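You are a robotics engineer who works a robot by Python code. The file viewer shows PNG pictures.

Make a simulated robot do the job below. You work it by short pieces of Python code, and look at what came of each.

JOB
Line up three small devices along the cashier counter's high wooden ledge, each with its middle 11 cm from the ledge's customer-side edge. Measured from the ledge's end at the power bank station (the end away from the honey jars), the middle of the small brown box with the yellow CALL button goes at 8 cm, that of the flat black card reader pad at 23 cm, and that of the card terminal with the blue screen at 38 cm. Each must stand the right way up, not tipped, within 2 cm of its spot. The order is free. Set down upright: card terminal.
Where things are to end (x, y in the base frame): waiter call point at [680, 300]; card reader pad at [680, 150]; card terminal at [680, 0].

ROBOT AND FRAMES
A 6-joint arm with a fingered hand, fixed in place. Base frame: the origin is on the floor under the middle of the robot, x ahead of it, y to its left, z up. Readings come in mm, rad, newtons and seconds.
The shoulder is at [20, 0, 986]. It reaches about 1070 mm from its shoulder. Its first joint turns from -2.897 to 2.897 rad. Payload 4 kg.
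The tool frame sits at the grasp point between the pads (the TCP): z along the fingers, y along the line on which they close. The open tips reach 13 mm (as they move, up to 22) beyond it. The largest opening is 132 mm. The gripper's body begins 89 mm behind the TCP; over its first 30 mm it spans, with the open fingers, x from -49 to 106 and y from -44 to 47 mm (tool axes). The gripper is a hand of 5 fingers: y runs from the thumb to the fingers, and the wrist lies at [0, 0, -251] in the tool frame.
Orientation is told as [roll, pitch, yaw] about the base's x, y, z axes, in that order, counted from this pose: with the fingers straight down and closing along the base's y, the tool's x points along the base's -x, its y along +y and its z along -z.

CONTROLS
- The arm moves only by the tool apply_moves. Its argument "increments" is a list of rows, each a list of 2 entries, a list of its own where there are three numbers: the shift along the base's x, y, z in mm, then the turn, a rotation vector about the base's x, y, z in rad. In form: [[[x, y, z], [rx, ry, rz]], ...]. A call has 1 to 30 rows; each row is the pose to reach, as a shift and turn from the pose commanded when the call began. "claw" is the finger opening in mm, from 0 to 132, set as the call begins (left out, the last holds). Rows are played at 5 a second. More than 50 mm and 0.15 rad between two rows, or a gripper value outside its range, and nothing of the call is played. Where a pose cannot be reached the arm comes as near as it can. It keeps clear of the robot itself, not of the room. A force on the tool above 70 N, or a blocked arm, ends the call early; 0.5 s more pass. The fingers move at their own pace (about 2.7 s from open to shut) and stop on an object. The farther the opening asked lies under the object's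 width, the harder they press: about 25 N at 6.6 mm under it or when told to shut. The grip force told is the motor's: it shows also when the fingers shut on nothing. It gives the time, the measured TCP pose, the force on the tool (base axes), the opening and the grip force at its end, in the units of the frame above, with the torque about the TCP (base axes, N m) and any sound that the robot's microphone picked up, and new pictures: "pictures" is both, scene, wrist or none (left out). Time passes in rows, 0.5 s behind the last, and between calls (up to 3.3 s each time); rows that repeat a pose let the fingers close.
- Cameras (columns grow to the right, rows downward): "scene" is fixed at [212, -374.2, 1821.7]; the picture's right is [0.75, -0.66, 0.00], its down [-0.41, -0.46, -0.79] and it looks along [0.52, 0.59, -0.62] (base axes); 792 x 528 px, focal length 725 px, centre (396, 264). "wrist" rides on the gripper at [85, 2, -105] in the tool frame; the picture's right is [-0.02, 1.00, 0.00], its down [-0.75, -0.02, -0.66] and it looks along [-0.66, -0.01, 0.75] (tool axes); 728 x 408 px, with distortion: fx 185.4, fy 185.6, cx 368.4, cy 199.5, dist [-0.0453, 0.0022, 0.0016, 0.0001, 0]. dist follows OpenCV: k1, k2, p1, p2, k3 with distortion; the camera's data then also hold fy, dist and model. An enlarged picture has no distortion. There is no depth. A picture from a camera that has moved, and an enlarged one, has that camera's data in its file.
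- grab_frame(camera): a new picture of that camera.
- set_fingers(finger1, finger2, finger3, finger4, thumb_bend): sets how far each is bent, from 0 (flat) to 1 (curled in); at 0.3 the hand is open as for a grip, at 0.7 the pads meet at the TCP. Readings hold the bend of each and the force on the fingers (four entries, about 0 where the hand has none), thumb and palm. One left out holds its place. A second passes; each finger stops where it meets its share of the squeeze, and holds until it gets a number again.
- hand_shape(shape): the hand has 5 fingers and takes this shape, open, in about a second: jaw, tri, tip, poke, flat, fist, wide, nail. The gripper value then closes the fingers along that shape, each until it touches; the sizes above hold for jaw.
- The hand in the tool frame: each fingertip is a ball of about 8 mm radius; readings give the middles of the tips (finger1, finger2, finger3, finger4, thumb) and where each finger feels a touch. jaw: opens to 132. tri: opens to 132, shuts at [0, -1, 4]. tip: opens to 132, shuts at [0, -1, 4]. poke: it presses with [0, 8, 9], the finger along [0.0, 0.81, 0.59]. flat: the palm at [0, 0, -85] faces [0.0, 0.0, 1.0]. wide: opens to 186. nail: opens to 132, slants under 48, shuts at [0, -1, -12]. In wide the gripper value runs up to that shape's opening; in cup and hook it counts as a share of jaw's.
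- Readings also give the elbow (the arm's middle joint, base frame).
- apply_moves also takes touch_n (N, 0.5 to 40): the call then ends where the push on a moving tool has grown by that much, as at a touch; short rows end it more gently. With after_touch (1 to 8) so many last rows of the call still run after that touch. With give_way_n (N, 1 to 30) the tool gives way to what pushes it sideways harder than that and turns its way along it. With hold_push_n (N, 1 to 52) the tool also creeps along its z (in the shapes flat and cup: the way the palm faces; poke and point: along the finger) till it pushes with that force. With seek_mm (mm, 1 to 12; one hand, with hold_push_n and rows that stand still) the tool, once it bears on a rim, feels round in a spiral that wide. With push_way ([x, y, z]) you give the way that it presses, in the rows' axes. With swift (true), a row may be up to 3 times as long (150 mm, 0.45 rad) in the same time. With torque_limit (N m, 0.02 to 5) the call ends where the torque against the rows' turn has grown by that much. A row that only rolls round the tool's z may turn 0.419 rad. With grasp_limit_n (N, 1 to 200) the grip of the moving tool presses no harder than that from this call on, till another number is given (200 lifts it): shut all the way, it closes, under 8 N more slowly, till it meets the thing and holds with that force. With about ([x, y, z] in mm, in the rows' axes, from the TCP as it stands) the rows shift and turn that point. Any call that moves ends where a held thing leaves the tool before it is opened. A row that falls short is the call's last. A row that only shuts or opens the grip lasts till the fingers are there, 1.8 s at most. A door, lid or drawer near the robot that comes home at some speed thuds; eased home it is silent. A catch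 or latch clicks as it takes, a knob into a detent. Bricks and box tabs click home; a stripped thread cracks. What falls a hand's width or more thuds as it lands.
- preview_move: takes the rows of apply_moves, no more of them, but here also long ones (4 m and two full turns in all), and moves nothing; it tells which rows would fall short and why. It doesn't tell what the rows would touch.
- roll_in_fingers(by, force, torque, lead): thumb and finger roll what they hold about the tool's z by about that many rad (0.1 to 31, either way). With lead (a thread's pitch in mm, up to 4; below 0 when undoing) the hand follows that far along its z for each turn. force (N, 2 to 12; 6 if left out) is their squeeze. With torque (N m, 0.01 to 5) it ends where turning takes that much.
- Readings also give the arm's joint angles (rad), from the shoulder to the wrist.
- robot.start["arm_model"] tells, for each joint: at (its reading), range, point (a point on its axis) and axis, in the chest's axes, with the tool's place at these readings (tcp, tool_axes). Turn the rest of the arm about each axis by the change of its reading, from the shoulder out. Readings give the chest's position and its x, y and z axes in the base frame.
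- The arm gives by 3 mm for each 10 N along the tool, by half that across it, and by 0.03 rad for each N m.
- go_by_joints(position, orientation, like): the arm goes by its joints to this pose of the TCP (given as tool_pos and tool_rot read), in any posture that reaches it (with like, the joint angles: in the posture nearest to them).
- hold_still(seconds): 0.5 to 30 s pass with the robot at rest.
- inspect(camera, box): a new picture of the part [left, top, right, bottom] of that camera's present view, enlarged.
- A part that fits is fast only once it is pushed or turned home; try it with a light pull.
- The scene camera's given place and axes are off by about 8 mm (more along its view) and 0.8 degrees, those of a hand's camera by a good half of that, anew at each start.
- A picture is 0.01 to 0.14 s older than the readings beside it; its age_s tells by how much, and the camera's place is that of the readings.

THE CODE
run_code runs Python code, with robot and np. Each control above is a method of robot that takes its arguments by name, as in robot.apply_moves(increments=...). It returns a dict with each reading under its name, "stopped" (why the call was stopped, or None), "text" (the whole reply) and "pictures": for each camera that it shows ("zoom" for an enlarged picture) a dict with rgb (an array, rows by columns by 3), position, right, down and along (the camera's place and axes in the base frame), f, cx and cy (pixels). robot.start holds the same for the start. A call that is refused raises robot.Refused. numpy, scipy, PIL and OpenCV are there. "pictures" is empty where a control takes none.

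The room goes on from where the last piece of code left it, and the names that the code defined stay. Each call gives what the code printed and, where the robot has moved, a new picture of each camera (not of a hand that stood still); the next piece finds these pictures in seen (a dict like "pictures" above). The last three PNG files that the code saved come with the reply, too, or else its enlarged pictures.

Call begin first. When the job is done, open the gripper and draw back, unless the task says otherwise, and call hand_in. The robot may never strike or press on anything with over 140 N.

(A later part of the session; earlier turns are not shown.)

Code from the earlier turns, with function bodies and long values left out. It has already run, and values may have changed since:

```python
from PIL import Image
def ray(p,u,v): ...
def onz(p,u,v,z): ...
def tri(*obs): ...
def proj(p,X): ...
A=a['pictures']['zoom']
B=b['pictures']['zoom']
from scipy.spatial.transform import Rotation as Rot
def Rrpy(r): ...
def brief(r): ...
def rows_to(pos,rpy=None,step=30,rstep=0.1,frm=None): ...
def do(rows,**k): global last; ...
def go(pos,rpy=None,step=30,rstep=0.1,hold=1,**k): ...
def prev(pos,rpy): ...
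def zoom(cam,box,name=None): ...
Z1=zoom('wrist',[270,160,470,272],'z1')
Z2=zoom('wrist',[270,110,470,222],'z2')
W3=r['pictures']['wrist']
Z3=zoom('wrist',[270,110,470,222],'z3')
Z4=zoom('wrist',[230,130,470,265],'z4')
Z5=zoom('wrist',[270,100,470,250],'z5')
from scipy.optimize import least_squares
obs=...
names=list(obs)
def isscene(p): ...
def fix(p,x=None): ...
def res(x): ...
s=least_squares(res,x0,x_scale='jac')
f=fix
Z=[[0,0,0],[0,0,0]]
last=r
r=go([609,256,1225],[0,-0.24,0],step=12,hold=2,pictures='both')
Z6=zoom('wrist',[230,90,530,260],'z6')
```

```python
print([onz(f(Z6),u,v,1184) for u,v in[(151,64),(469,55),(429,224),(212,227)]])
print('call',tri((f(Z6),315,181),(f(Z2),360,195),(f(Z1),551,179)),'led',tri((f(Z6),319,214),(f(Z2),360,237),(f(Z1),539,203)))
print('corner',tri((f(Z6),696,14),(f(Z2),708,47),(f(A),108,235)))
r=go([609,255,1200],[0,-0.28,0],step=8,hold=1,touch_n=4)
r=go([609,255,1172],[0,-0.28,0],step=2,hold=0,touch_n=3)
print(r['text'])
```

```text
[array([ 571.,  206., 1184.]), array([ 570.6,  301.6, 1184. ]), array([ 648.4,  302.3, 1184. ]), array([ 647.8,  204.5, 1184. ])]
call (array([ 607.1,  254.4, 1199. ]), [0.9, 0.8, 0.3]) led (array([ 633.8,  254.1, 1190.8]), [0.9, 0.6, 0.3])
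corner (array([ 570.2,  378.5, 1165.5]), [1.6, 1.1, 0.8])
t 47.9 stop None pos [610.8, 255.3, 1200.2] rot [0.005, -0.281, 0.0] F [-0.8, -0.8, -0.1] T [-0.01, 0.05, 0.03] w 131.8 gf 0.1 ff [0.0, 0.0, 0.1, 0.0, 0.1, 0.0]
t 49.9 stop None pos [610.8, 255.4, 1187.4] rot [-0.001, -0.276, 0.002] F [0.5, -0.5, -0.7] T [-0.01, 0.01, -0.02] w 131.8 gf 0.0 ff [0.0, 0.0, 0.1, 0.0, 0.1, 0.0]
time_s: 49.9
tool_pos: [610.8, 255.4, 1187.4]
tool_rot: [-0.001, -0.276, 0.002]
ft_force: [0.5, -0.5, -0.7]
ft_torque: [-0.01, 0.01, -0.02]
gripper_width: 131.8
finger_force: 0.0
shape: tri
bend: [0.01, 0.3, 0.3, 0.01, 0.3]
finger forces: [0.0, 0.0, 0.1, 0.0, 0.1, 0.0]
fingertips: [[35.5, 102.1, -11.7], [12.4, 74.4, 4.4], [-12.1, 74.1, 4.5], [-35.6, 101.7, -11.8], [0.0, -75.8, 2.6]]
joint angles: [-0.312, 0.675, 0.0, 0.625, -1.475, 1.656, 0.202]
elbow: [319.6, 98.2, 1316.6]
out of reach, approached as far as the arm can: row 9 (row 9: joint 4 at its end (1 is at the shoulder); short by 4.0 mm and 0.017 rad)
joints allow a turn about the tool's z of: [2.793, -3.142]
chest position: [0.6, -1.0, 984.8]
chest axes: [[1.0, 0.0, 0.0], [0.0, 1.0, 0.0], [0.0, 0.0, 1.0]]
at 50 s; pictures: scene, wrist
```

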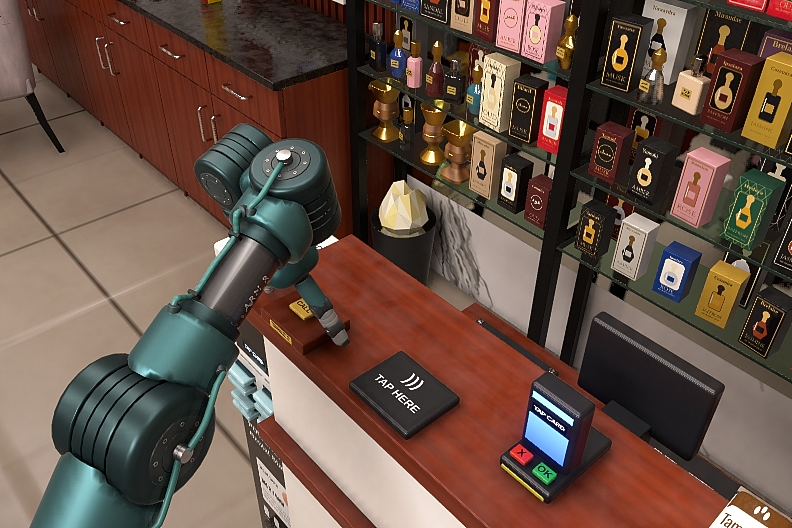

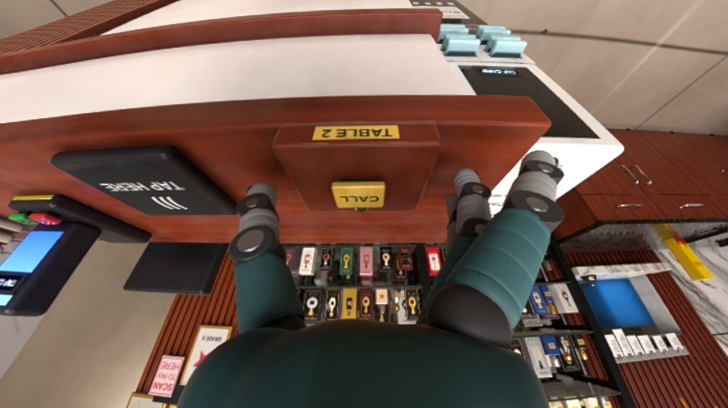

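```python
AM=robot.start['arm_model'];CH=np.array([0.6,-1.0,984.8])
at=np.array(AM['at']);PT=np.array(AM['point']);AX=np.array(AM['axis']);RG=np.array(AM['range'])
idx=[0,1,3,4,5,6]
T0=np.array(AM['tool_axes']).T
def fk(q):
    R=np.eye(3);t=np.zeros(3)
    for i in idx:
        Ri=Rot.from_rotvec(AX[i]/np.linalg.norm(AX[i])*(q[i]-at[i])).as_matrix()
        ti=PT[i]-Ri@PT[i]
        t=R@ti+t;R=R@Ri
    return R@np.array(AM['tcp'])+t+CH,R@T0
R0=np.diag([-1.,1,-1])
p,R=fk(last['joint angles']);print(p,Rot.from_matrix(R@R0).as_euler('xyz')*1000)
def ik(pos,rpy,q0):
    Rt=Rrpy(rpy).as_matrix()@R0
    def e(x):
        q=np.zeros(7);q[idx]=x;p,R=fk(q)
        return np.concatenate([p-pos,300*Rot.from_matrix(R@Rt.T).as_rotvec()])
    x0=np.clip(np.array(q0)[idx],RG[idx,0]+1e-4,RG[idx,1]-1e-4)
    s=least_squares(e,x0,bounds=(RG[idx,0],RG[idx,1]),max_nfev=60)
    q=np.zeros(7);q[idx]=s.x
    return q,np.linalg.norm(s.fun)
np.set_printoptions(precision=2,suppress=True,linewidth=200)
qn=[-0.39,0.7,0,0.6,-0.5,1.8,-0.6]
for roll in (0,0.04,0.07):
  for pitch in (-0.12,-0.16,-0.2,-0.24,-0.28):
    o=[]
    for pos in ([609,254,1181],[609,254,1195],[679,300,1193],[679,300,1181]):
        q,e=ik(np.array(pos),[roll,pitch,0],qn);o.append('%s e%.1f'%(q[3:6],e))
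    print(roll,pitch,' | '.join(o))
```

```text
[ 611.4  255.  1186.9] [  -2.  -275.7    2.9]
0 -0.12 [ 0.82 -0.77  1.63] e0.0 | [ 0.82 -0.58  1.65] e0.0 | [ 0.19 -0.14  1.91] e14.7 | [ 0.19 -0.14  1.91] e9.4
0 -0.16 [ 0.77 -1.03  1.63] e0.0 | [ 0.78 -0.86  1.64] e0.0 | [ 0.18 -0.19  1.9 ] e8.6 | [ 0.18 -0.2   1.9 ] e3.4
0 -0.2 [ 0.72 -1.24  1.63] e0.0 | [ 0.73 -1.09  1.64] e0.0 | [ 0.16 -0.26  1.89] e2.9 | [ 0.31 -0.35  1.81] e0.0
0 -0.24 [ 0.66 -1.41  1.64] e0.0 | [ 0.68 -1.28  1.65] e0.0 | [ 0.29 -0.43  1.8 ] e0.0 | [ 0.37 -0.56  1.75] e0.0
0 -0.28 [ 0.63 -1.47  1.66] e5.6 | [ 0.63 -1.44  1.66] e0.0 | [ 0.34 -0.63  1.75] e0.0 | [ 0.37 -0.75  1.72] e0.0
0.04 -0.12 [ 0.88 -0.69  1.57] e0.0 | [ 0.9  -0.37  1.59] e0.0 | [ 0.2  -0.04  1.9 ] e11.1 | [ 0.2  -0.04  1.89] e5.9
0.04 -0.16 [ 0.8  -1.04  1.58] e0.0 | [ 0.83 -0.83  1.59] e0.0 | [ 0.2  -0.09  1.88] e4.7 | [ 0.27 -0.11  1.83] e0.0
0.04 -0.2 [ 0.72 -1.28  1.59] e0.0 | [ 0.75 -1.11  1.59] e0.0 | [ 0.31 -0.2   1.79] e0.0 | [ 0.44 -0.31  1.71] e0.0
0.04 -0.24 [ 0.66 -1.46  1.6 ] e0.0 | [ 0.69 -1.32  1.6 ] e0.0 | [ 0.42 -0.43  1.71] e0.0 | [ 0.46 -0.56  1.67] e0.0
0.04 -0.28 [ 0.63 -1.47  1.61] e8.3 | [ 0.63 -1.47  1.61] e1.4 | [ 0.42 -0.65  1.68] e0.0 | [ 0.43 -0.78  1.66] e0.0
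0.07 -0.12 [ 0.96 -0.46  1.52] e0.6 | [ 0.95 -0.24  1.54] e4.7 | [0.2  0.04 1.89] e8.9 | [0.2  0.04 1.89] e3.6
0.07 -0.16 [ 0.81 -1.05  1.55] e0.0 | [ 0.87 -0.79  1.54] e0.0 | [ 0.2  -0.01  1.87] e2.2 | [ 0.4  -0.01  1.75] e0.0
0.07 -0.2 [ 0.73 -1.31  1.56] e0.0 | [ 0.77 -1.13  1.56] e0.0 | [ 0.43 -0.12  1.72] e0.0 | [ 0.53 -0.2   1.65] e0.0
0.07 -0.24 [ 0.66 -1.47  1.57] e1.9 | [ 0.69 -1.35  1.57] e0.0 | [ 0.5  -0.38  1.64] e0.0 | [ 0.53 -0.54  1.61] e0.0
0.07 -0.28 [ 0.64 -1.47  1.58] e10.3 | [ 0.64 -1.47  1.58] e3.4 | [ 0.48 -0.66  1.63] e0.0 | [ 0.48 -0.8   1.61] e0.0
at 50 s; pictures: none, as the robot has not moved
```

```python
OR=[0.03,-0.22,0]
r=go([609,254.5,1196],OR,step=4,rstep=0.02,hold=2,touch_n=5)
print(r['joint angles'])
r=go([609,254.5,1174],OR,step=1.5,hold=0,touch_n=3)
print(r['text'])
```

```text
t 51.3 stop None pos [608.8, 255.9, 1194.7] rot [0.027, -0.215, -0.001] F [0.9, -0.2, -0.7] T [0.01, -0.01, 0.0] w 131.8 gf 0.1 ff [0.1, 0.0, 0.0, 0.0, 0.0, 0.0]
[-0.304, 0.621, 0.0, 0.719, -1.182, 1.614, -0.093]
t 54.4 stop None pos [609.6, 252.7, 1175.6] rot [0.027, -0.217, 0.0] F [-0.1, -0.4, -0.7] T [-0.02, 0.0, 0.01] w 131.8 gf 0.0 ff [0.0, 0.0, 0.0, 0.1, 0.0, 0.0]
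time_s: 54.4
tool_pos: [609.6, 252.7, 1175.6]
tool_rot: [0.027, -0.217, 0.0]
ft_force: [-0.1, -0.4, -0.7]
ft_torque: [-0.02, 0.0, 0.01]
gripper_width: 131.8
finger_force: 0.0
shape: tri
bend: [0.01, 0.3, 0.3, 0.01, 0.3]
finger forces: [0.0, 0.0, 0.0, 0.1, 0.0, 0.0]
fingertips: [[35.5, 102.1, -11.7], [12.4, 74.4, 4.4], [-12.1, 74.1, 4.5], [-35.6, 101.7, -11.8], [0.0, -75.8, 2.6]]
joint angles: [-0.291, 0.665, 0.0, 0.682, -1.403, 1.609, 0.117]
elbow: [318.8, 88.3, 1319.3]
joints allow a turn about the tool's z of: [2.793, -3.142]
chest position: [0.6, -1.0, 984.8]
chest axes: [[1.0, 0.0, 0.0], [0.0, 1.0, 0.0], [0.0, 0.0, 1.0]]
at 54 s; pictures: scene, wrist
```

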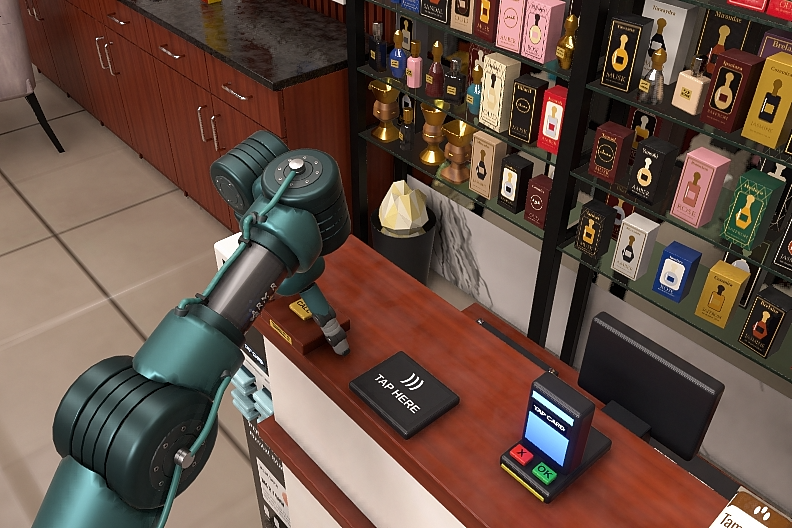

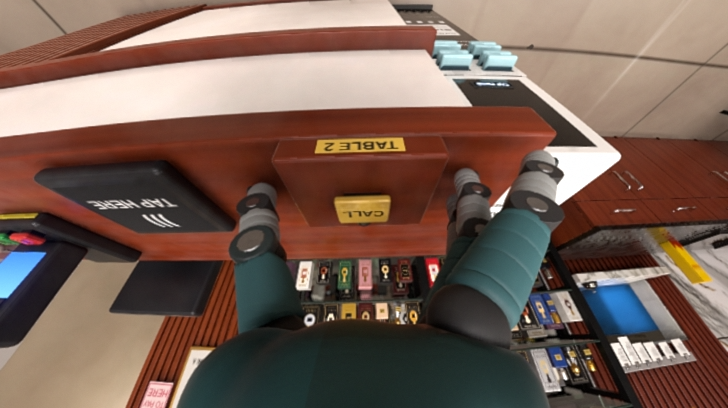

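```python
def tips(r=None):
    r=r or last
    R=Rrpy(r['tool_rot']).as_matrix()@R0
    return np.array(r['fingertips'])@R.T+r['tool_pos']
print(tips())
r=do([[[0,0.1*i,-0.8*i],[0,0,0]] for i in range(1,10)],touch_n=2.5)
print(tips());print(r['text'])
```

```text
[[ 571.82  354.45 1182.07]
 [ 598.01  327.19 1170.6 ]
 [ 621.95  326.89 1175.77]
 [ 641.23  354.04 1197.46]
 [ 610.6   177.   1171.06]]
t 55.9 stop stopped in row 5: the force on the tool changed by as much as was asked; the commanded pose now lies on the row's line, as far along as the tool got pos [609.2, 252.8, 1173.4] rot [0.023, -0.218, -0.001] F [0.9, 1.1, 1.0] T [-0.08, 0.01, 0.04] w 131.8 gf 0.1 ff [0.0, 0.1, 0.1, 0.0, 1.4, 0.1]
   touch [None, None, None, None, [1.9, -77.0, 11.5]]
[[ 571.6   354.64 1179.43]
 [ 597.75  327.29 1168.09]
 [ 621.69  326.97 1173.29]
 [ 641.    354.17 1194.9 ]
 [ 610.06  177.08 1169.16]]
time_s: 55.9
tool_pos: [609.2, 252.8, 1173.4]
tool_rot: [0.023, -0.218, -0.001]
ft_force: [0.9, 1.1, 1.0]
ft_torque: [-0.08, 0.01, 0.04]
gripper_width: 131.8
finger_force: 0.1
shape: tri
bend: [0.01, 0.3, 0.3, 0.01, 0.3]
finger forces: [0.0, 0.1, 0.1, 0.0, 1.4, 0.1]
fingertips: [[35.5, 102.1, -11.7], [12.4, 74.4, 4.4], [-12.1, 74.1, 4.5], [-35.6, 101.7, -11.8], [0.0, -75.8, 2.6]]
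touch: [-, -, -, -, [1.9, -77.0, 11.5]]
joint angles: [-0.291, 0.67, 0.0, 0.681, -1.426, 1.611, 0.14]
elbow: [321.7, 89.6, 1318.3]
joints allow a turn about the tool's z of: [2.793, -3.142]
chest position: [0.6, -1.0, 984.8]
chest axes: [[1.0, 0.0, 0.0], [0.0, 1.0, 0.0], [0.0, 0.0, 1.0]]
stopped in row 5: the force on the tool changed by as much as was asked; the commanded pose now lies on the row's line, as far along as the tool got
at 56 s; pictures: scene, wrist
```

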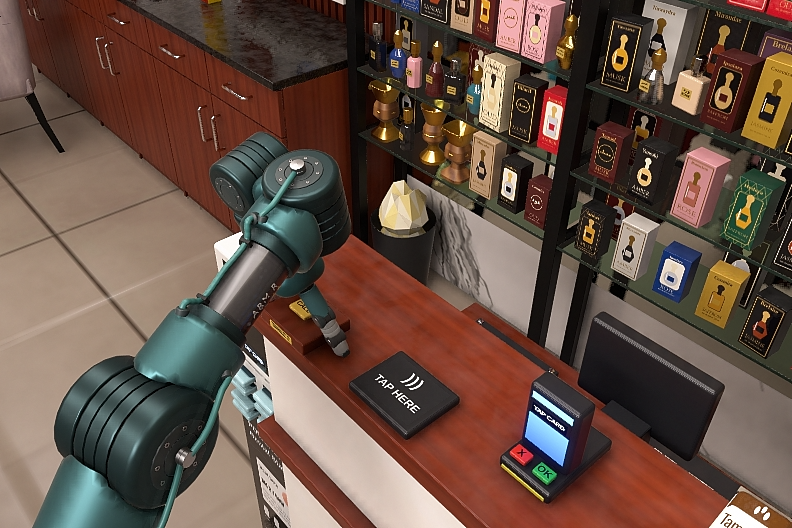

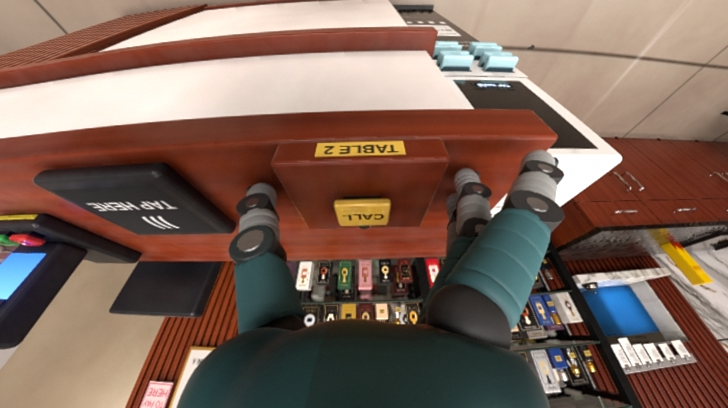

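```python
r=do([[[0.5,1.2,3],[0,0,0]]]*2)
r=do([Z]*8,claw=85,grasp_limit_n=15)
print(r['text']);print(tips())
```

```text
t 56.5 stop None pos [610.0, 255.1, 1175.9] rot [0.029, -0.224, -0.001] F [0.0, -0.6, 0.3] T [-0.01, -0.01, -0.03] w 131.8 gf 0.0 ff [0.1, 0.0, 0.0, 0.0, 0.0, 0.0]
t 59.5 stop None pos [610.0, 254.8, 1176.1] rot [0.028, -0.224, -0.001] F [-0.7, -0.2, 0.9] T [-0.08, 0.01, 0.01] w 98.0 gf 14.9 ff [0.0, 7.0, 6.5, 0.0, 14.9, 0.0]
   touch [None, [12.0, 46.5, 5.0], [-12.5, 45.4, 4.9], None, [1.2, -55.6, 3.9]]
time_s: 59.5
tool_pos: [610.0, 254.8, 1176.1]
tool_rot: [0.028, -0.224, -0.001]
ft_force: [-0.7, -0.2, 0.9]
mean force: [-0.22, 0.01, 0.71]
ft_torque: [-0.08, 0.01, 0.01]
gripper_width: 98.0
finger_force: 14.9
shape: tri
bend: [0.22, 0.43, 0.43, 0.22, 0.38]
finger forces: [0.0, 7.0, 6.5, 0.0, 14.9, 0.0]
fingertips: [[34.3, 82.6, 2.9], [12.0, 52.1, 5.5], [-12.1, 52.1, 6.1], [-34.9, 82.3, 3.0], [-0.8, -61.4, 3.2]]
touch: [-, [12.0, 46.5, 5.0], [-12.5, 45.4, 4.9], -, [1.2, -55.6, 3.9]]
joint angles: [-0.291, 0.668, 0.0, 0.675, -1.419, 1.609, 0.134]
elbow: [320.6, 89.1, 1316.6]
joints allow a turn about the tool's z of: [2.793, -3.142]
chest position: [0.6, -1.0, 984.8]
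chest axes: [[1.0, 0.0, 0.0], [0.0, 1.0, 0.0], [0.0, 0.0, 1.0]]
[[ 576.77  337.48 1167.91]
 [ 599.25  307.04 1169.5 ]
 [ 622.88  307.04 1174.26]
 [ 644.26  337.12 1183.18]
 [ 611.81  193.51 1171.48]]
at 60 s; pictures: scene, wrist
```

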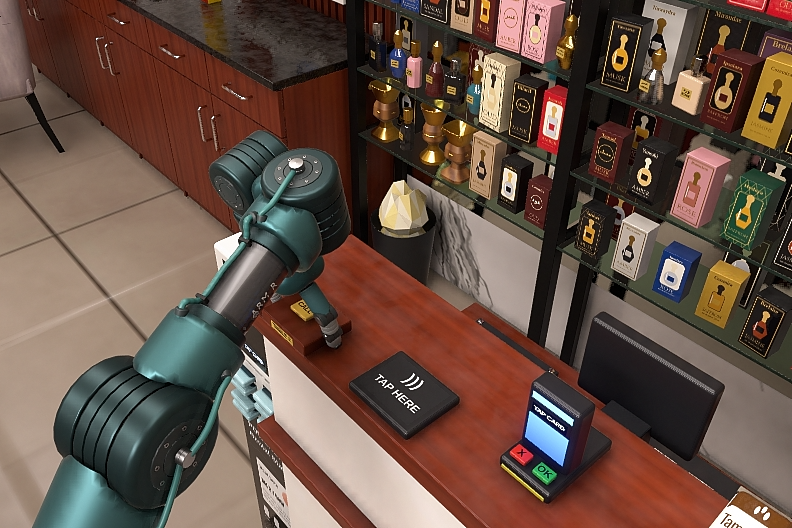

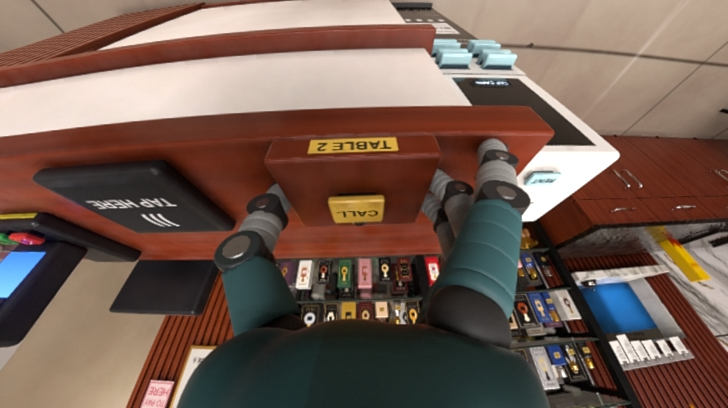

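```python
r=do([[[0,0,3*i],[0,0,0]] for i in range(1,5)]+[[[0,0,12],[0,0,0]]]*3)
print(r['mean force'] if 'mean force' in r else '',tips())
prev([680,304.5,1187],OR)
z=zoom('wrist',[230,100,530,270],'z7')
z=zoom('scene',[240,270,390,370],'s7')
```

```text
t 61.0 stop None pos [610.2, 255.7, 1189.0] rot [0.029, -0.224, -0.001] F [-0.1, 0.5, -1.4] T [-0.01, 0.0, 0.03] w 98.3 gf 14.8 ff [0.0, 7.1, 6.6, 0.1, 13.6, 0.0]
   touch [None, [12.4, 46.3, 5.2], [-11.8, 45.6, 5.1], None, [0.4, -54.3, 3.0]]
[-0.18, -0.03, -1.28] [[ 576.95  338.38 1180.89]
 [ 599.44  307.95 1182.45]
 [ 623.07  307.94 1187.22]
 [ 644.45  338.02 1196.16]
 [ 612.02  194.42 1184.32]]
[680, 304.5, 1187] [0.03, -0.22, 0] every row is in reach
fingertips at the last pose, as now bent (base frame): [[645.0, 386.0, 1179.0], [669.0, 356.0, 1180.0], [692.0, 356.0, 1185.0], [714.0, 386.0, 1194.0], [681.0, 243.0, 1182.0]]
at 61 s; pictures: scene, wrist, z7.png, s7.png
```

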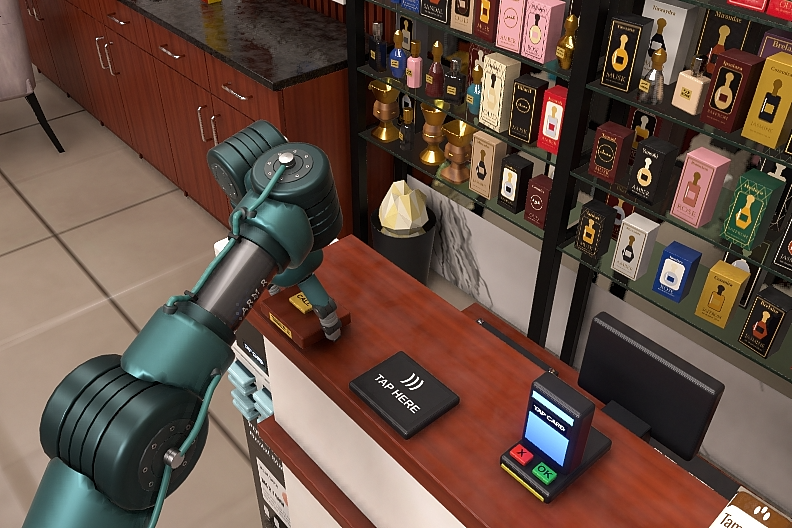

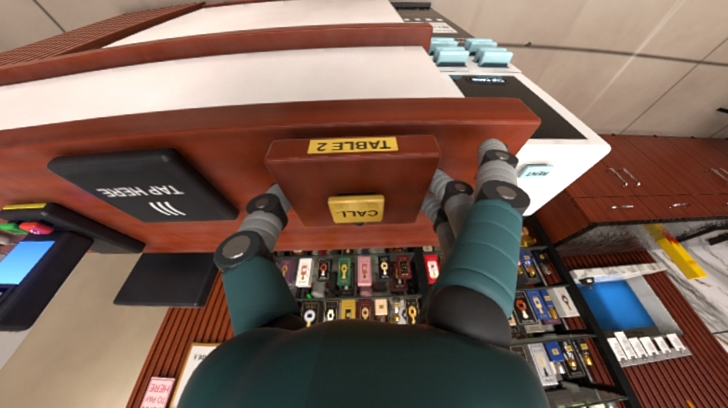

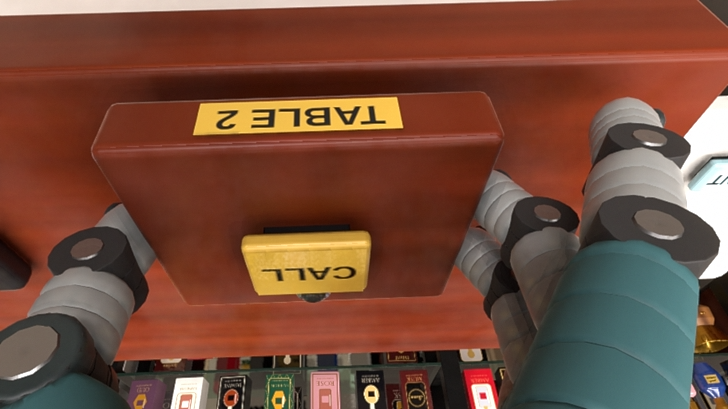

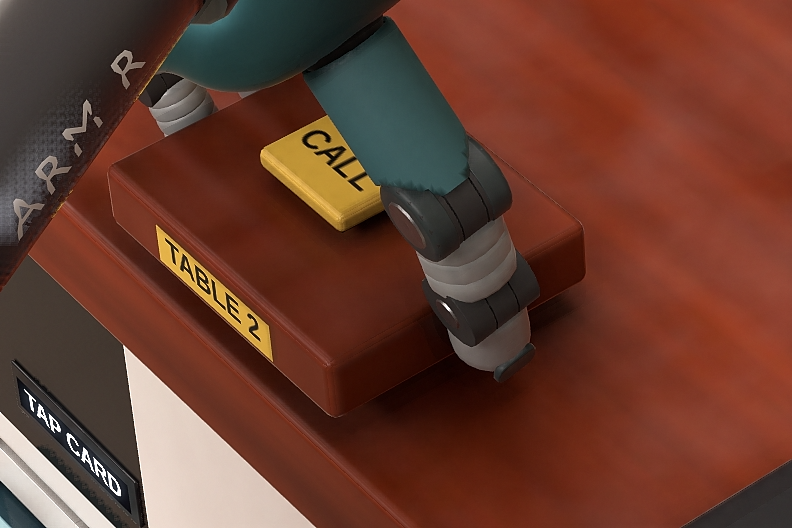

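```python
r=go([680,304.5,1188],None,step=7,hold=2,touch_n=8)
print(r['joint angles'],[l for l in r['text'].split('\n') if 'reach' in l])
r=do([[[0,0,-1.2*i],[0,0,0]] for i in range(1,14)],touch_n=2.5)
print(tips())
```

```text
t 64.9 stop None pos [679.4, 304.2, 1186.6] rot [0.029, -0.224, 0.001] F [0.3, 0.3, -1.6] T [0.01, 0.0, -0.01] w 98.3 gf 14.7 ff [0.0, 7.1, 6.5, 0.1, 13.6, 0.0]
   touch [None, [11.9, 46.2, 5.3], [-12.2, 46.2, 4.4], None, [-0.8, -54.4, 3.4]]
[-0.41, 0.817, 0.0, 0.384, -0.377, 1.737, -0.798] []
t 67.8 stop stopped in row 12: the force on the tool changed by as much as was asked; the commanded pose now lies on the row's line, as far along as the tool got pos [680.1, 305.8, 1175.8] rot [0.028, -0.224, 0.001] F [-0.1, -0.4, 0.0] T [-0.03, -0.01, -0.03] w 98.3 gf 14.8 ff [0.1, 7.7, 7.1, 0.0, 16.2, 0.1]
   touch [None, [12.8, 45.7, 4.6], [-11.7, 46.8, 5.5], None, [0.2, -54.9, 4.3]]
[[ 646.7   388.42 1167.61]
 [ 669.24  358.02 1169.2 ]
 [ 692.88  358.06 1173.96]
 [ 714.2   388.19 1182.88]
 [ 682.03  244.52 1171.18]]
at 68 s; pictures: scene, wrist
```

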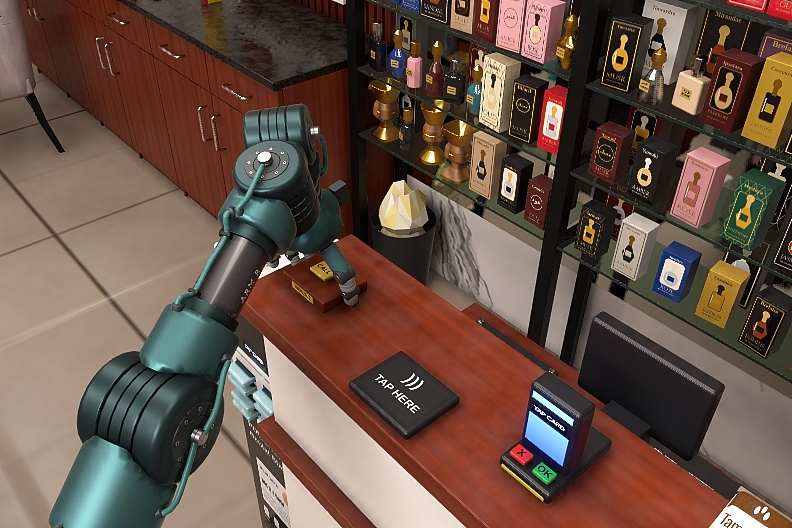

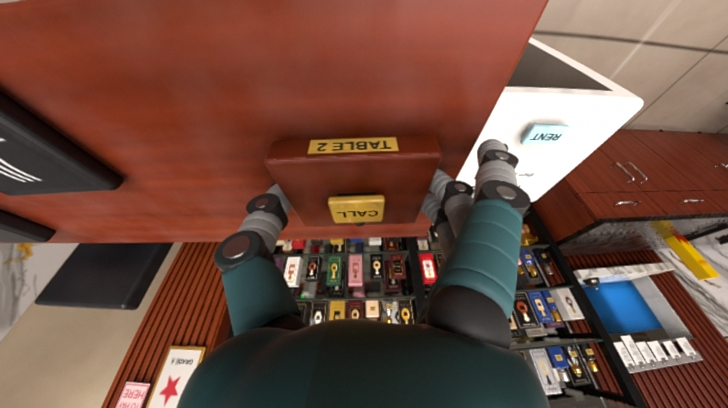

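```python
r=do([Z]*7,claw=132)
print(tips())
r=do([[[0,-2,3],[0,0,0]],[[-4,-2.5,10],[0,0,0]],[[-14,-2.5,22],[0,0,0]],[[-28,-2.5,38],[0,0,0]],[[-45,-2.5,55],[0,0,0]],[[-65,-2.5,75],[0,0,0]],[[-65,-2.5,75],[0,0,0]]],touch_n=6,pictures='wrist')
Z8=zoom('wrist',[230,90,530,260],'z8')
```

```text
t 70.5 stop None pos [680.2, 305.9, 1175.8] rot [0.029, -0.224, -0.001] F [-0.2, -1.0, 0.4] T [0.0, 0.01, -0.02] w 132.1 gf 0.1 ff [0.0, 0.1, 0.0, 0.1, 0.1, 0.0]
[[ 642.58  407.55 1182.44]
 [ 669.01  379.56 1168.96]
 [ 693.2   380.33 1174.9 ]
 [ 710.97  408.16 1198.76]
 [ 680.41  229.81 1170.93]]
t 75.3 stop None pos [614.1, 302.7, 1252.7] rot [0.029, -0.224, 0.001] F [-0.2, -0.3, -0.8] T [0.02, -0.01, 0.0] w 132.1 gf 0.0 ff [0.0, 0.1, 0.0, 0.0, 0.0, 0.0]
at 75 s; pictures: scene, wrist, z8.png
```

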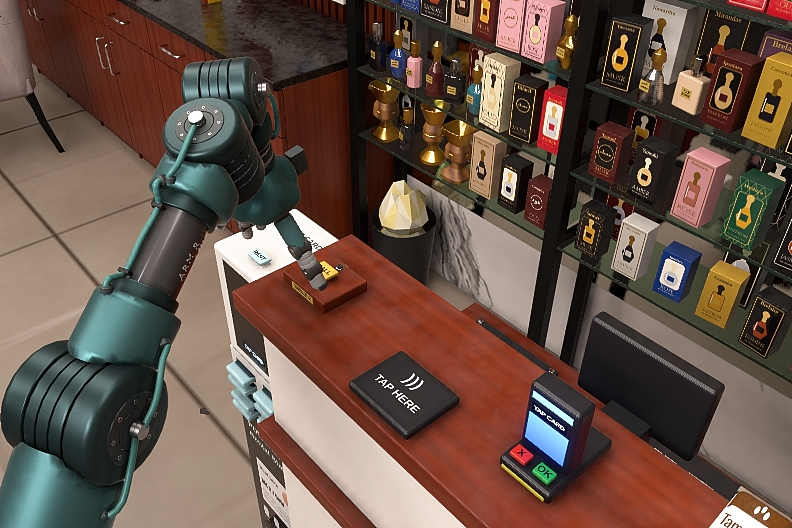

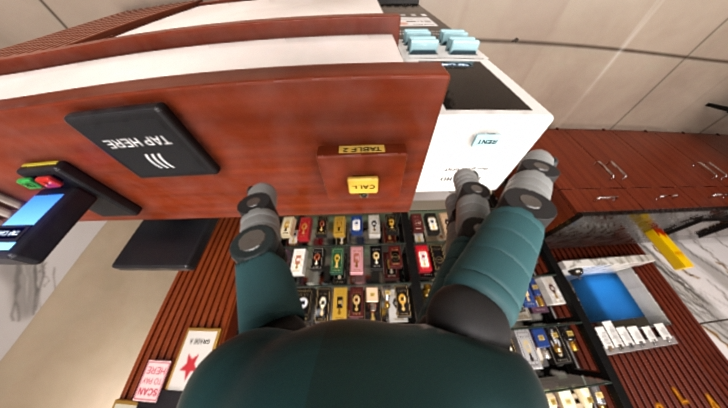

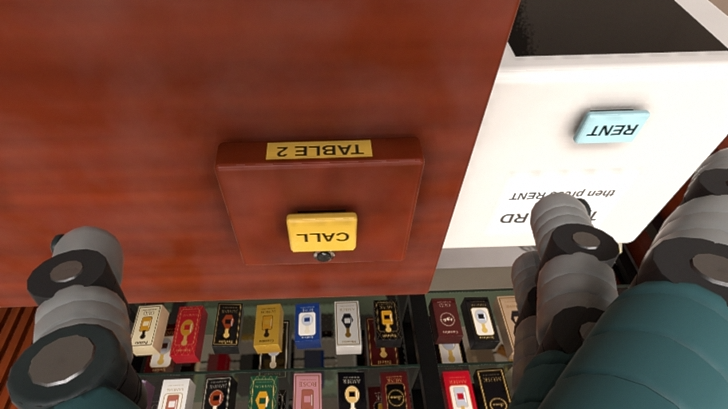

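```python
obs['corner'].append((Z6,696,14));obs['call'].append((Z6,315,181));obs['led'].append((Z6,319,214))
obs['lab1'].append((Z6,390,48));obs['lab2'].append((Z6,227,53))
obs['boxFL'].append((Z6,469,55));obs['boxFR'].append((Z6,151,64));obs['boxBR'].append((Z6,212,227));obs['boxBL'].append((Z6,429,224))
_res=res
def res2(x):
    i=names.index('corner')
    return np.append(_res(x),(x[12+3*i+2]-1159.5)/0.7)
s=least_squares(res2,s.x,x_scale='jac');CAL=s.x[:12]
print(CAL*np.array([1e3]*3+[1]*3+[1e3]*3+[1]*3),np.sqrt(np.mean(s.fun**2)))
P={n:s.x[12+3*i:15+3*i] for i,n in enumerate(names)}
for n in names: print(n,P[n].round(1))
zb=P['boxFL'][2]
cs=np.array([onz(f(Z8),u,v,zb) for u,v in[(216,168),(425,161),(404,260),(243,264)]]);print(cs,cs.mean(0))
print('end edge',onz(f(Z8),500,60,1160),onz(f(Z8),432,280,1160))
zp=P['padT'][2]
cs=np.array([onz(f(Z3),u,v,zp-2) for u,v in[(206,75),(484,70),(464,245),(238,247)]]);print(cs,cs.mean(0))
np.set_printoptions(precision=2,suppress=True,linewidth=200)
qn=[-0.2,0.7,0,0.6,-0.2,1.8,-1.0]
for roll in (0,0.015):
  for pitch in (0,-0.04,-0.07,-0.1,-0.14):
    o=[]
    for pos in ([625,69,1174],[625,69,1230],[680,154,1190],[680,154,1174]):
        q,e=ik(np.array(pos),[roll,pitch,0],qn);o.append('%s e%.1f'%(q[3:6],e))
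    print(roll,pitch,' | '.join(o))
```

```text
[  5.27   3.5  -10.53   3.93 -13.16 -11.04 -10.11  -5.17  -4.24   4.96  -2.78  -1.14] 0.6433118392260504
call [ 609.3  253.  1192.6]
led [ 636.6  252.8 1184.1]
lab1 [ 569.5  277.9 1176.4]
lab2 [ 569.7  227.8 1176.4]
boxFL [ 570.9  301.6 1179.8]
boxFR [ 571.1  204.2 1179.5]
boxBR [ 648.1  203.7 1180.3]
boxBL [ 648.1  302.  1180.1]
corner [ 570.7  378.2 1159.7]
scrTL [ 666.8  -86.4 1270.5]
scrTR [ 666.7 -139.  1270.7]
scrBL [ 666.6  -87.  1195.6]
scrBR [ 666.7 -139.  1195.9]
X [ 650.2  -96.9 1191.6]
OK [ 650.9 -129.2 1190.4]
padT [ 617.2  105.2 1175.6]
padE [ 617.7   29.9 1176.2]
padBR [ 667.1   13.7 1172. ]
padBL [ 667.3  120.8 1171.6]
[[ 641.04  251.35 1179.79]
 [ 640.63  350.3  1179.79]
 [ 719.88  349.79 1179.79]
 [ 718.8   249.33 1179.79]] [ 680.09  300.19 1179.79]
end edge [ 603.29  379.56 1160.  ] [ 774.08  379.91 1160.  ]
[[ 580.4    14.39 1173.63]
 [ 580.6   120.4  1173.63]
 [ 667.11  121.17 1173.63]
 [ 666.26   13.19 1173.63]] [ 623.59   67.29 1173.63]
0 0 [ 1.01 -0.    1.63] e0.0 | [ 0.76 -0.    1.83] e0.0 | [ 0.28 -0.    2.01] e1.1 | [ 0.48 -0.    1.88] e0.0
0 -0.04 [ 1.04 -0.35  1.58] e0.0 | [ 0.82 -0.02  1.76] e0.0 | [ 0.47 -0.03  1.87] e0.0 | [ 0.6  -0.04  1.78] e0.0
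0 -0.07 [1.09 0.25 1.53] e0.0 | [ 0.87 -0.06  1.71] e0.0 | [ 0.57 -0.07  1.79] e0.0 | [ 0.67 -0.11  1.71] e0.0
0 -0.1 [1.13 0.16 1.48] e0.0 | [ 0.91 -0.11  1.66] e0.0 | [ 0.64 -0.14  1.72] e0.0 | [ 0.72 -0.23  1.66] e0.0
0 -0.14 [1.18 0.13 1.42] e0.0 | [ 0.95 -0.31  1.61] e0.0 | [ 0.7  -0.33  1.66] e0.0 | [ 0.74 -0.52  1.62] e0.0
0.015 0 [1.   0.24 1.63] e0.0 | [0.76 0.06 1.83] e0.0 | [0.27 0.03 2.01] e0.5 | [0.49 0.05 1.87] e0.0
0.015 -0.04 [1.02 0.49 1.59] e0.0 | [0.82 0.05 1.76] e0.0 | [0.49 0.02 1.86] e0.0 | [0.61 0.03 1.77] e0.0
0.015 -0.07 [ 1.09 -0.19  1.52] e0.0 | [0.87 0.05 1.71] e0.0 | [ 0.58 -0.01  1.78] e0.0 | [ 0.68 -0.01  1.7 ] e0.0
0.015 -0.1 [ 1.13 -0.04  1.48] e0.0 | [0.92 0.03 1.66] e0.0 | [ 0.66 -0.06  1.71] e0.0 | [ 0.74 -0.1   1.65] e0.0
0.015 -0.14 [1.18 0.01 1.42] e0.0 | [ 0.97 -0.03  1.59] e0.0 | [ 0.73 -0.21  1.64] e0.0 | [ 0.77 -0.43  1.6 ] e0.0
at 75 s; pictures: none, as the robot has not moved
```

```python
r=go([590,180,1265],[0.02,-0.12,0],step=20,rstep=0.03,hold=0)
r=robot.hand_shape(shape='jaw');last=r
OP=[0.003,-0.02,0]
r=go([624,69,1240],OP,step=15,rstep=0.02,hold=2)
r=go([624,69,1205],OP,step=8,hold=2,touch_n=5,pictures='wrist')
print(r['joint angles'])
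Z9=zoom('wrist',[230,90,530,260],'z9')
```

```text
t 77.1 stop None pos [589.4, 178.2, 1262.8] rot [0.018, -0.12, 0.001] F [-0.5, -0.3, -0.7] T [-0.03, 0.0, 0.0] w 132.1 gf 0.0 ff [0.1, 0.0, 0.0, 0.1, 0.0, 0.0]
t 80.2 stop None pos [625.3, 69.5, 1242.1] rot [0.004, -0.022, -0.001] F [-0.4, 0.0, -0.6] T [-0.01, -0.01, 0.03] w 132.1 gf 0.1 ff [0.1, 0.0, 0.0, 0.0, 0.1, 0.0]
t 82.2 stop None pos [623.7, 70.7, 1204.3] rot [0.004, -0.022, -0.003] F [0.7, 0.0, 0.0] T [0.01, 0.0, 0.0] w 132.1 gf 0.0 ff [0.0, 0.0, 0.0, 0.0, 0.1, 0.0]
[-0.115, 0.503, 0.0, 0.925, 0.01, 1.691, -1.464]
at 82 s; pictures: scene, wrist, z9.png
```

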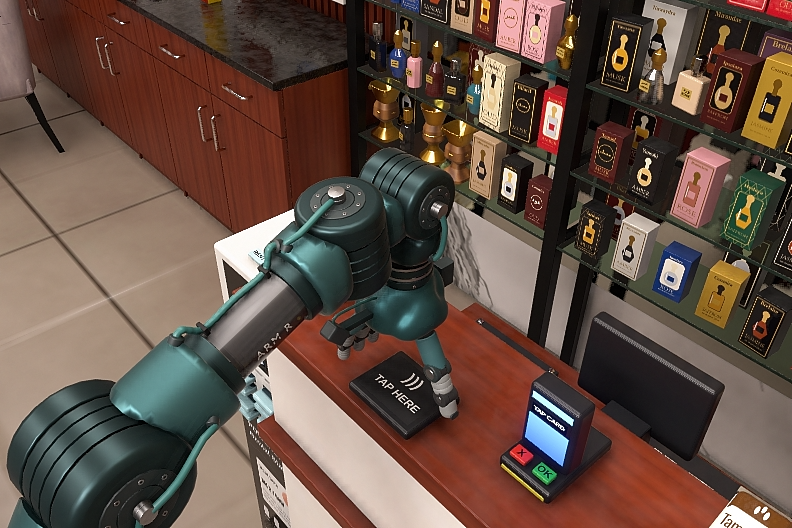

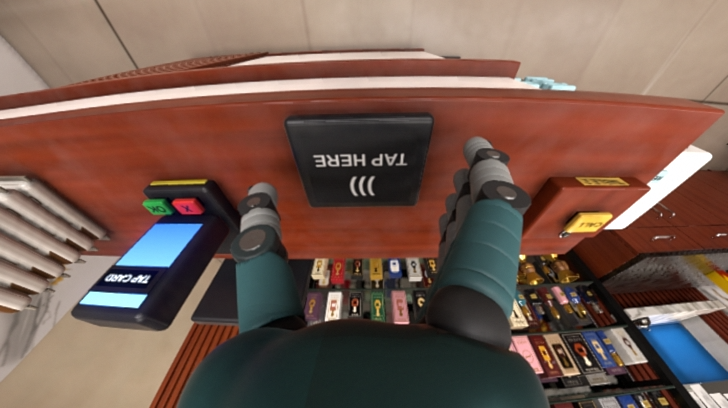

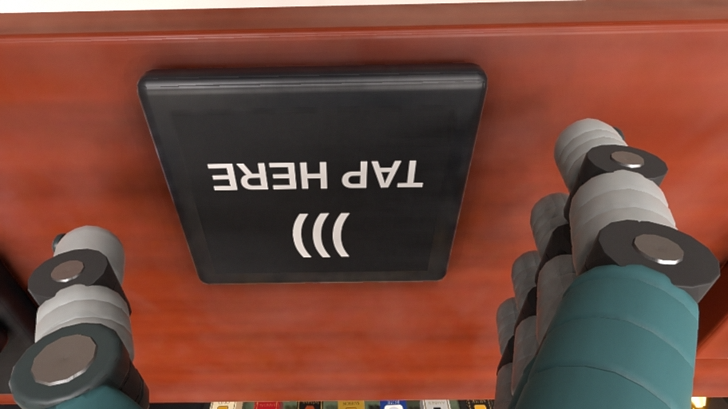

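```python
cs=np.array([onz(f(Z9),u,v,1172) for u,v in[(138,84),(487,78),(445,279),(200,283)]]);print(cs,cs.mean(0))
print(tri((f(Z9),423,187),(f(Z3),438,158),(f(Z1),276,170)))
r=go([624,69,1180],OP,step=4,hold=1,touch_n=4)
r=do([[[0,0,-0.8*i],[0,0,0]] for i in range(1,12)],touch_n=2.5)
print(tips(),r['joint angles'])
```

```text
[[ 580.89   14.66 1172.  ]
 [ 581.28  121.46 1172.  ]
 [ 667.35  122.16 1172.  ]
 [ 667.89   13.06 1172.  ]] [ 624.35   67.83 1172.  ]
(array([ 618.1,  105.7, 1174.2]), [0.5, 0.4, 0.5])
t 84.0 stop None pos [623.8, 67.2, 1178.4] rot [0.004, -0.022, -0.001] F [-0.2, 0.3, -0.1] T [-0.02, -0.01, -0.03] w 132.1 gf 0.0 ff [0.0, 0.1, 0.0, 0.0, 0.0, 0.1]
t 86.9 stop stopped in row 11: the force on the tool changed by as much as was asked; the commanded pose now lies on the row's line, as far along as the tool got pos [624.0, 67.4, 1172.2] rot [0.004, -0.022, -0.001] F [0.3, -0.7, 0.3] T [0.07, 0.05, 0.0] w 131.2 gf 0.1 ff [0.3, 0.2, 0.0, 0.0, 0.0, 0.0]
   touch [[35.1, 74.0, 11.6], None, None, None, None]
[[ 589.19  141.65 1166.73]
 [ 612.28  141.33 1167.33]
 [ 635.67  140.81 1167.75]
 [ 659.09  141.79 1167.27]
 [ 623.5    -9.19 1168.88]] [-0.12, 0.483, 0.0, 1.045, 0.066, 1.59, -1.517]
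at 87 s; pictures: scene, wrist
```

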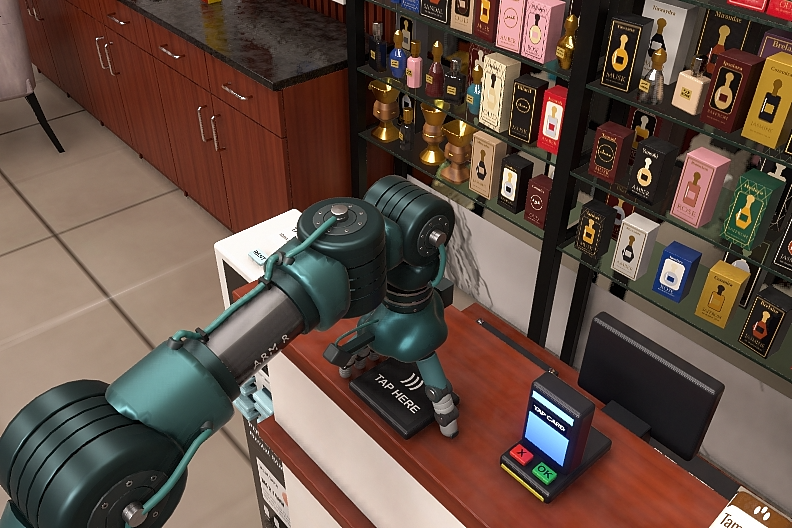

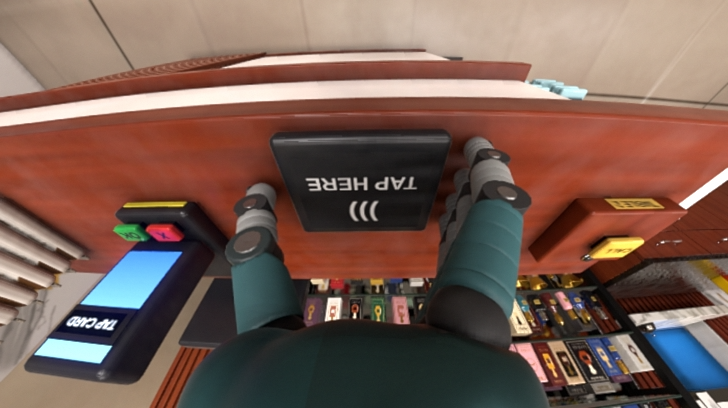

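```python
r=do([[[0.3,2.5,1.2],[0,0,0]]]*2)
r=do([Z]*8,claw=95,grasp_limit_n=14)
print(tips(),r.get('mean force'))
```

```text
t 87.3 stop None pos [625.3, 69.8, 1175.3] rot [0.004, -0.022, -0.003] F [-0.3, -0.2, 0.4] T [0.01, 0.0, -0.05] w 131.2 gf 0.1 ff [0.1, 0.1, 0.0, 0.1, 0.1, 0.0]
t 89.5 stop None pos [624.1, 69.7, 1173.0] rot [0.006, -0.02, -0.001] F [-0.3, 0.1, 0.3] T [0.08, 0.07, 0.02] w 104.2 gf 14.1 ff [4.7, 3.5, 3.3, 3.2, 13.5, 0.0]
   touch [[36.3, 54.7, 8.8], [12.3, 53.4, 5.8], [-11.7, 51.4, 5.6], [-35.2, 51.9, 6.2], [-0.7, -57.2, 1.2]]
[[ 588.75  128.36 1168.14]
 [ 612.28  128.15 1166.61]
 [ 635.77  129.12 1167.39]
 [ 659.66  129.2  1168.27]
 [ 624.53    4.43 1168.12]] [-0.02, 0.13, 0.4]
at 90 s; pictures: scene, wrist
```

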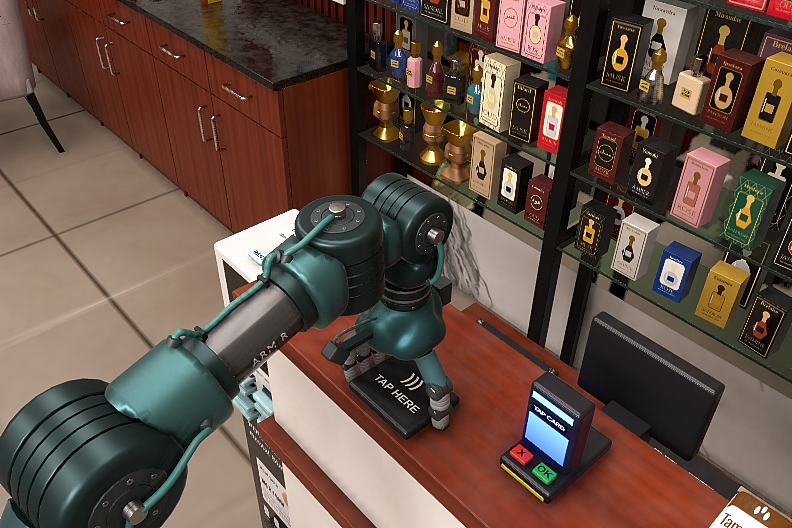

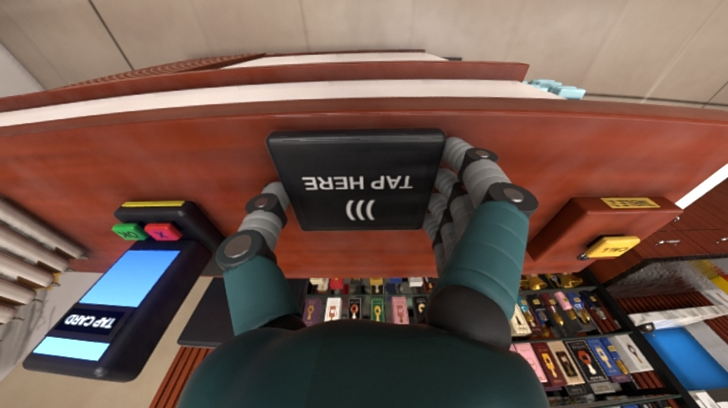

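```python
r=do([[[0,0,2*i],[0,0,0]] for i in range(1,7)]+[[[0,0,12],[0,0,0]]]*3)
print(r.get('mean force'),tips())
prev([680,153,1186],OP)
Z10=zoom('wrist',[230,100,530,270],'z7')
z=zoom('scene',[330,340,480,440],'s7')
```

```text
t 91.4 stop None pos [624.7, 69.6, 1186.9] rot [0.004, -0.022, -0.003] F [-0.5, -0.8, -1.1] T [-0.02, 0.0, 0.02] w 104.2 gf 13.6 ff [3.8, 3.4, 3.2, 3.2, 13.5, 0.0]
   touch [[35.3, 52.4, 4.7], [11.5, 52.2, 5.4], [-12.1, 51.6, 6.0], [-34.9, 52.3, 6.3], [-0.3, -58.4, 1.2]]
[0.16, 0.1, -1.78] [[ 589.59  127.92 1181.46]
 [ 612.89  127.56 1181.27]
 [ 636.69  127.39 1181.59]
 [ 660.39  129.02 1182.12]
 [ 625.01    4.32 1182.15]]
[680, 153, 1186] [0.003, -0.02, 0] every row is in reach
fingertips at the last pose, as now bent (base frame): [[645.0, 211.0, 1180.0], [668.0, 211.0, 1179.0], [692.0, 212.0, 1180.0], [715.0, 213.0, 1180.0], [680.0, 88.0, 1181.0]]
at 91 s; pictures: scene, wrist, z7.png, s7.png
```

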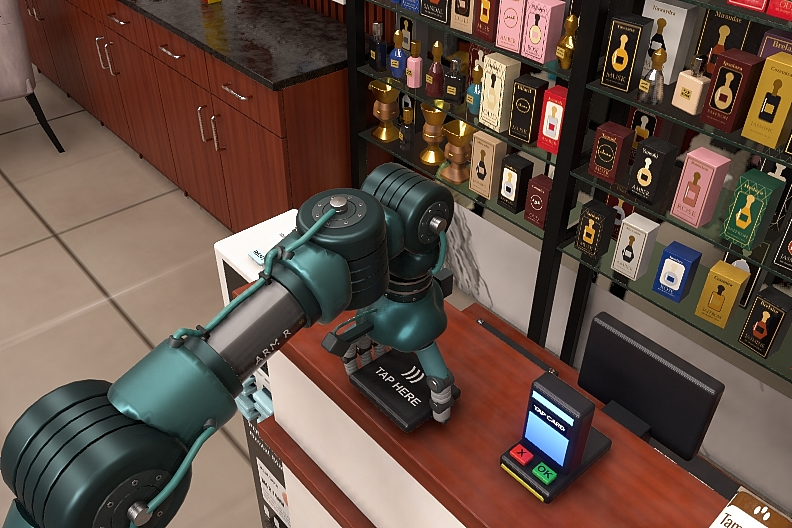

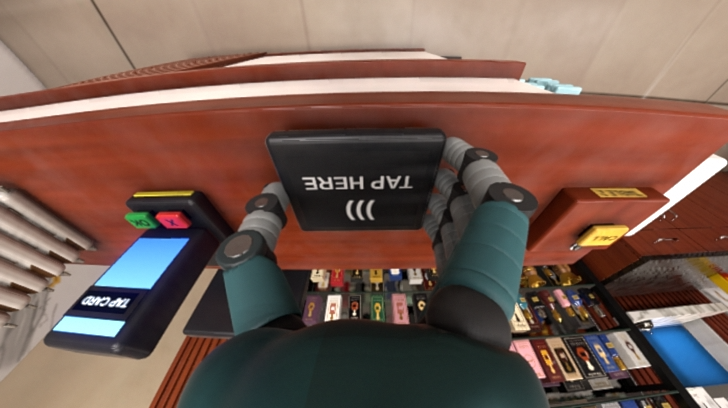

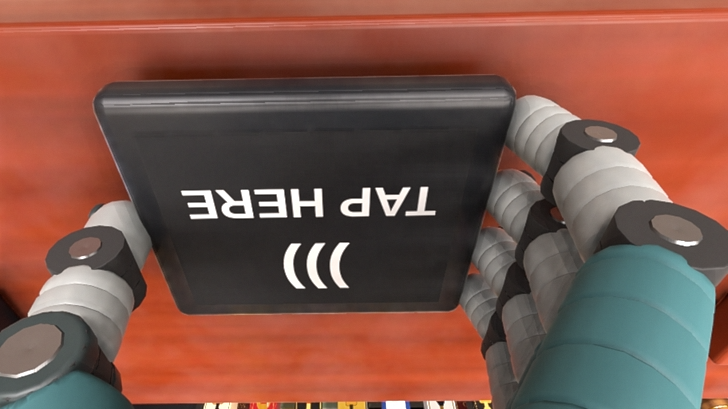

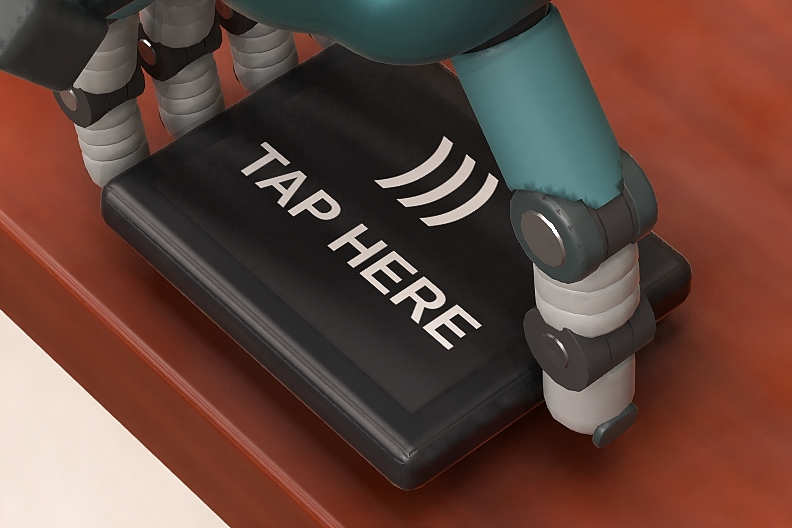

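```python
r=go([680,153,1186],None,step=7,hold=2,touch_n=6)
print(r['joint angles'],[l for l in r['text'].split('\n') if 'reach' in l])
if r['stopped'] is None:
    r=do([[[0,0,-1.2*i],[0,0,0]] for i in range(1,15)],touch_n=2.5)
print(tips())
```

```text
t 96.0 stop None pos [679.3, 154.1, 1185.7] rot [0.004, -0.022, -0.001] F [-0.2, 0.2, -0.5] T [0.03, 0.01, 0.02] w 103.7 gf 14.3 ff [3.3, 3.3, 3.5, 3.0, 13.2, 0.1]
   touch [[35.1, 51.7, 4.6], [12.0, 52.0, 6.5], [-11.6, 52.0, 6.5], [-34.6, 52.0, 5.7], [-0.3, -57.7, 1.8]]
[-0.23, 0.782, 0.0, 0.445, -0.003, 1.894, -1.337] []
t 99.0 stop stopped in row 13: the force on the tool changed by as much as was asked; the commanded pose now lies on the row's line, as far along as the tool got pos [680.7, 152.7, 1173.8] rot [0.004, -0.022, -0.001] F [0.3, -0.4, -2.4] T [0.0, 0.0, 0.02] w 103.7 gf 13.9 ff [3.4, 3.3, 3.5, 3.0, 13.2, 0.0]
   touch [[34.6, 52.4, 4.8], [11.9, 52.5, 6.5], [-12.4, 52.3, 5.7], [-35.8, 52.2, 5.7], [0.2, -58.7, 1.2]]
[[ 645.47  210.95 1168.36]
 [ 668.78  210.63 1168.17]
 [ 692.58  210.51 1168.49]
 [ 715.88  211.39 1168.51]
 [ 681.14   87.42 1169.05]]
at 99 s; pictures: scene, wrist
```

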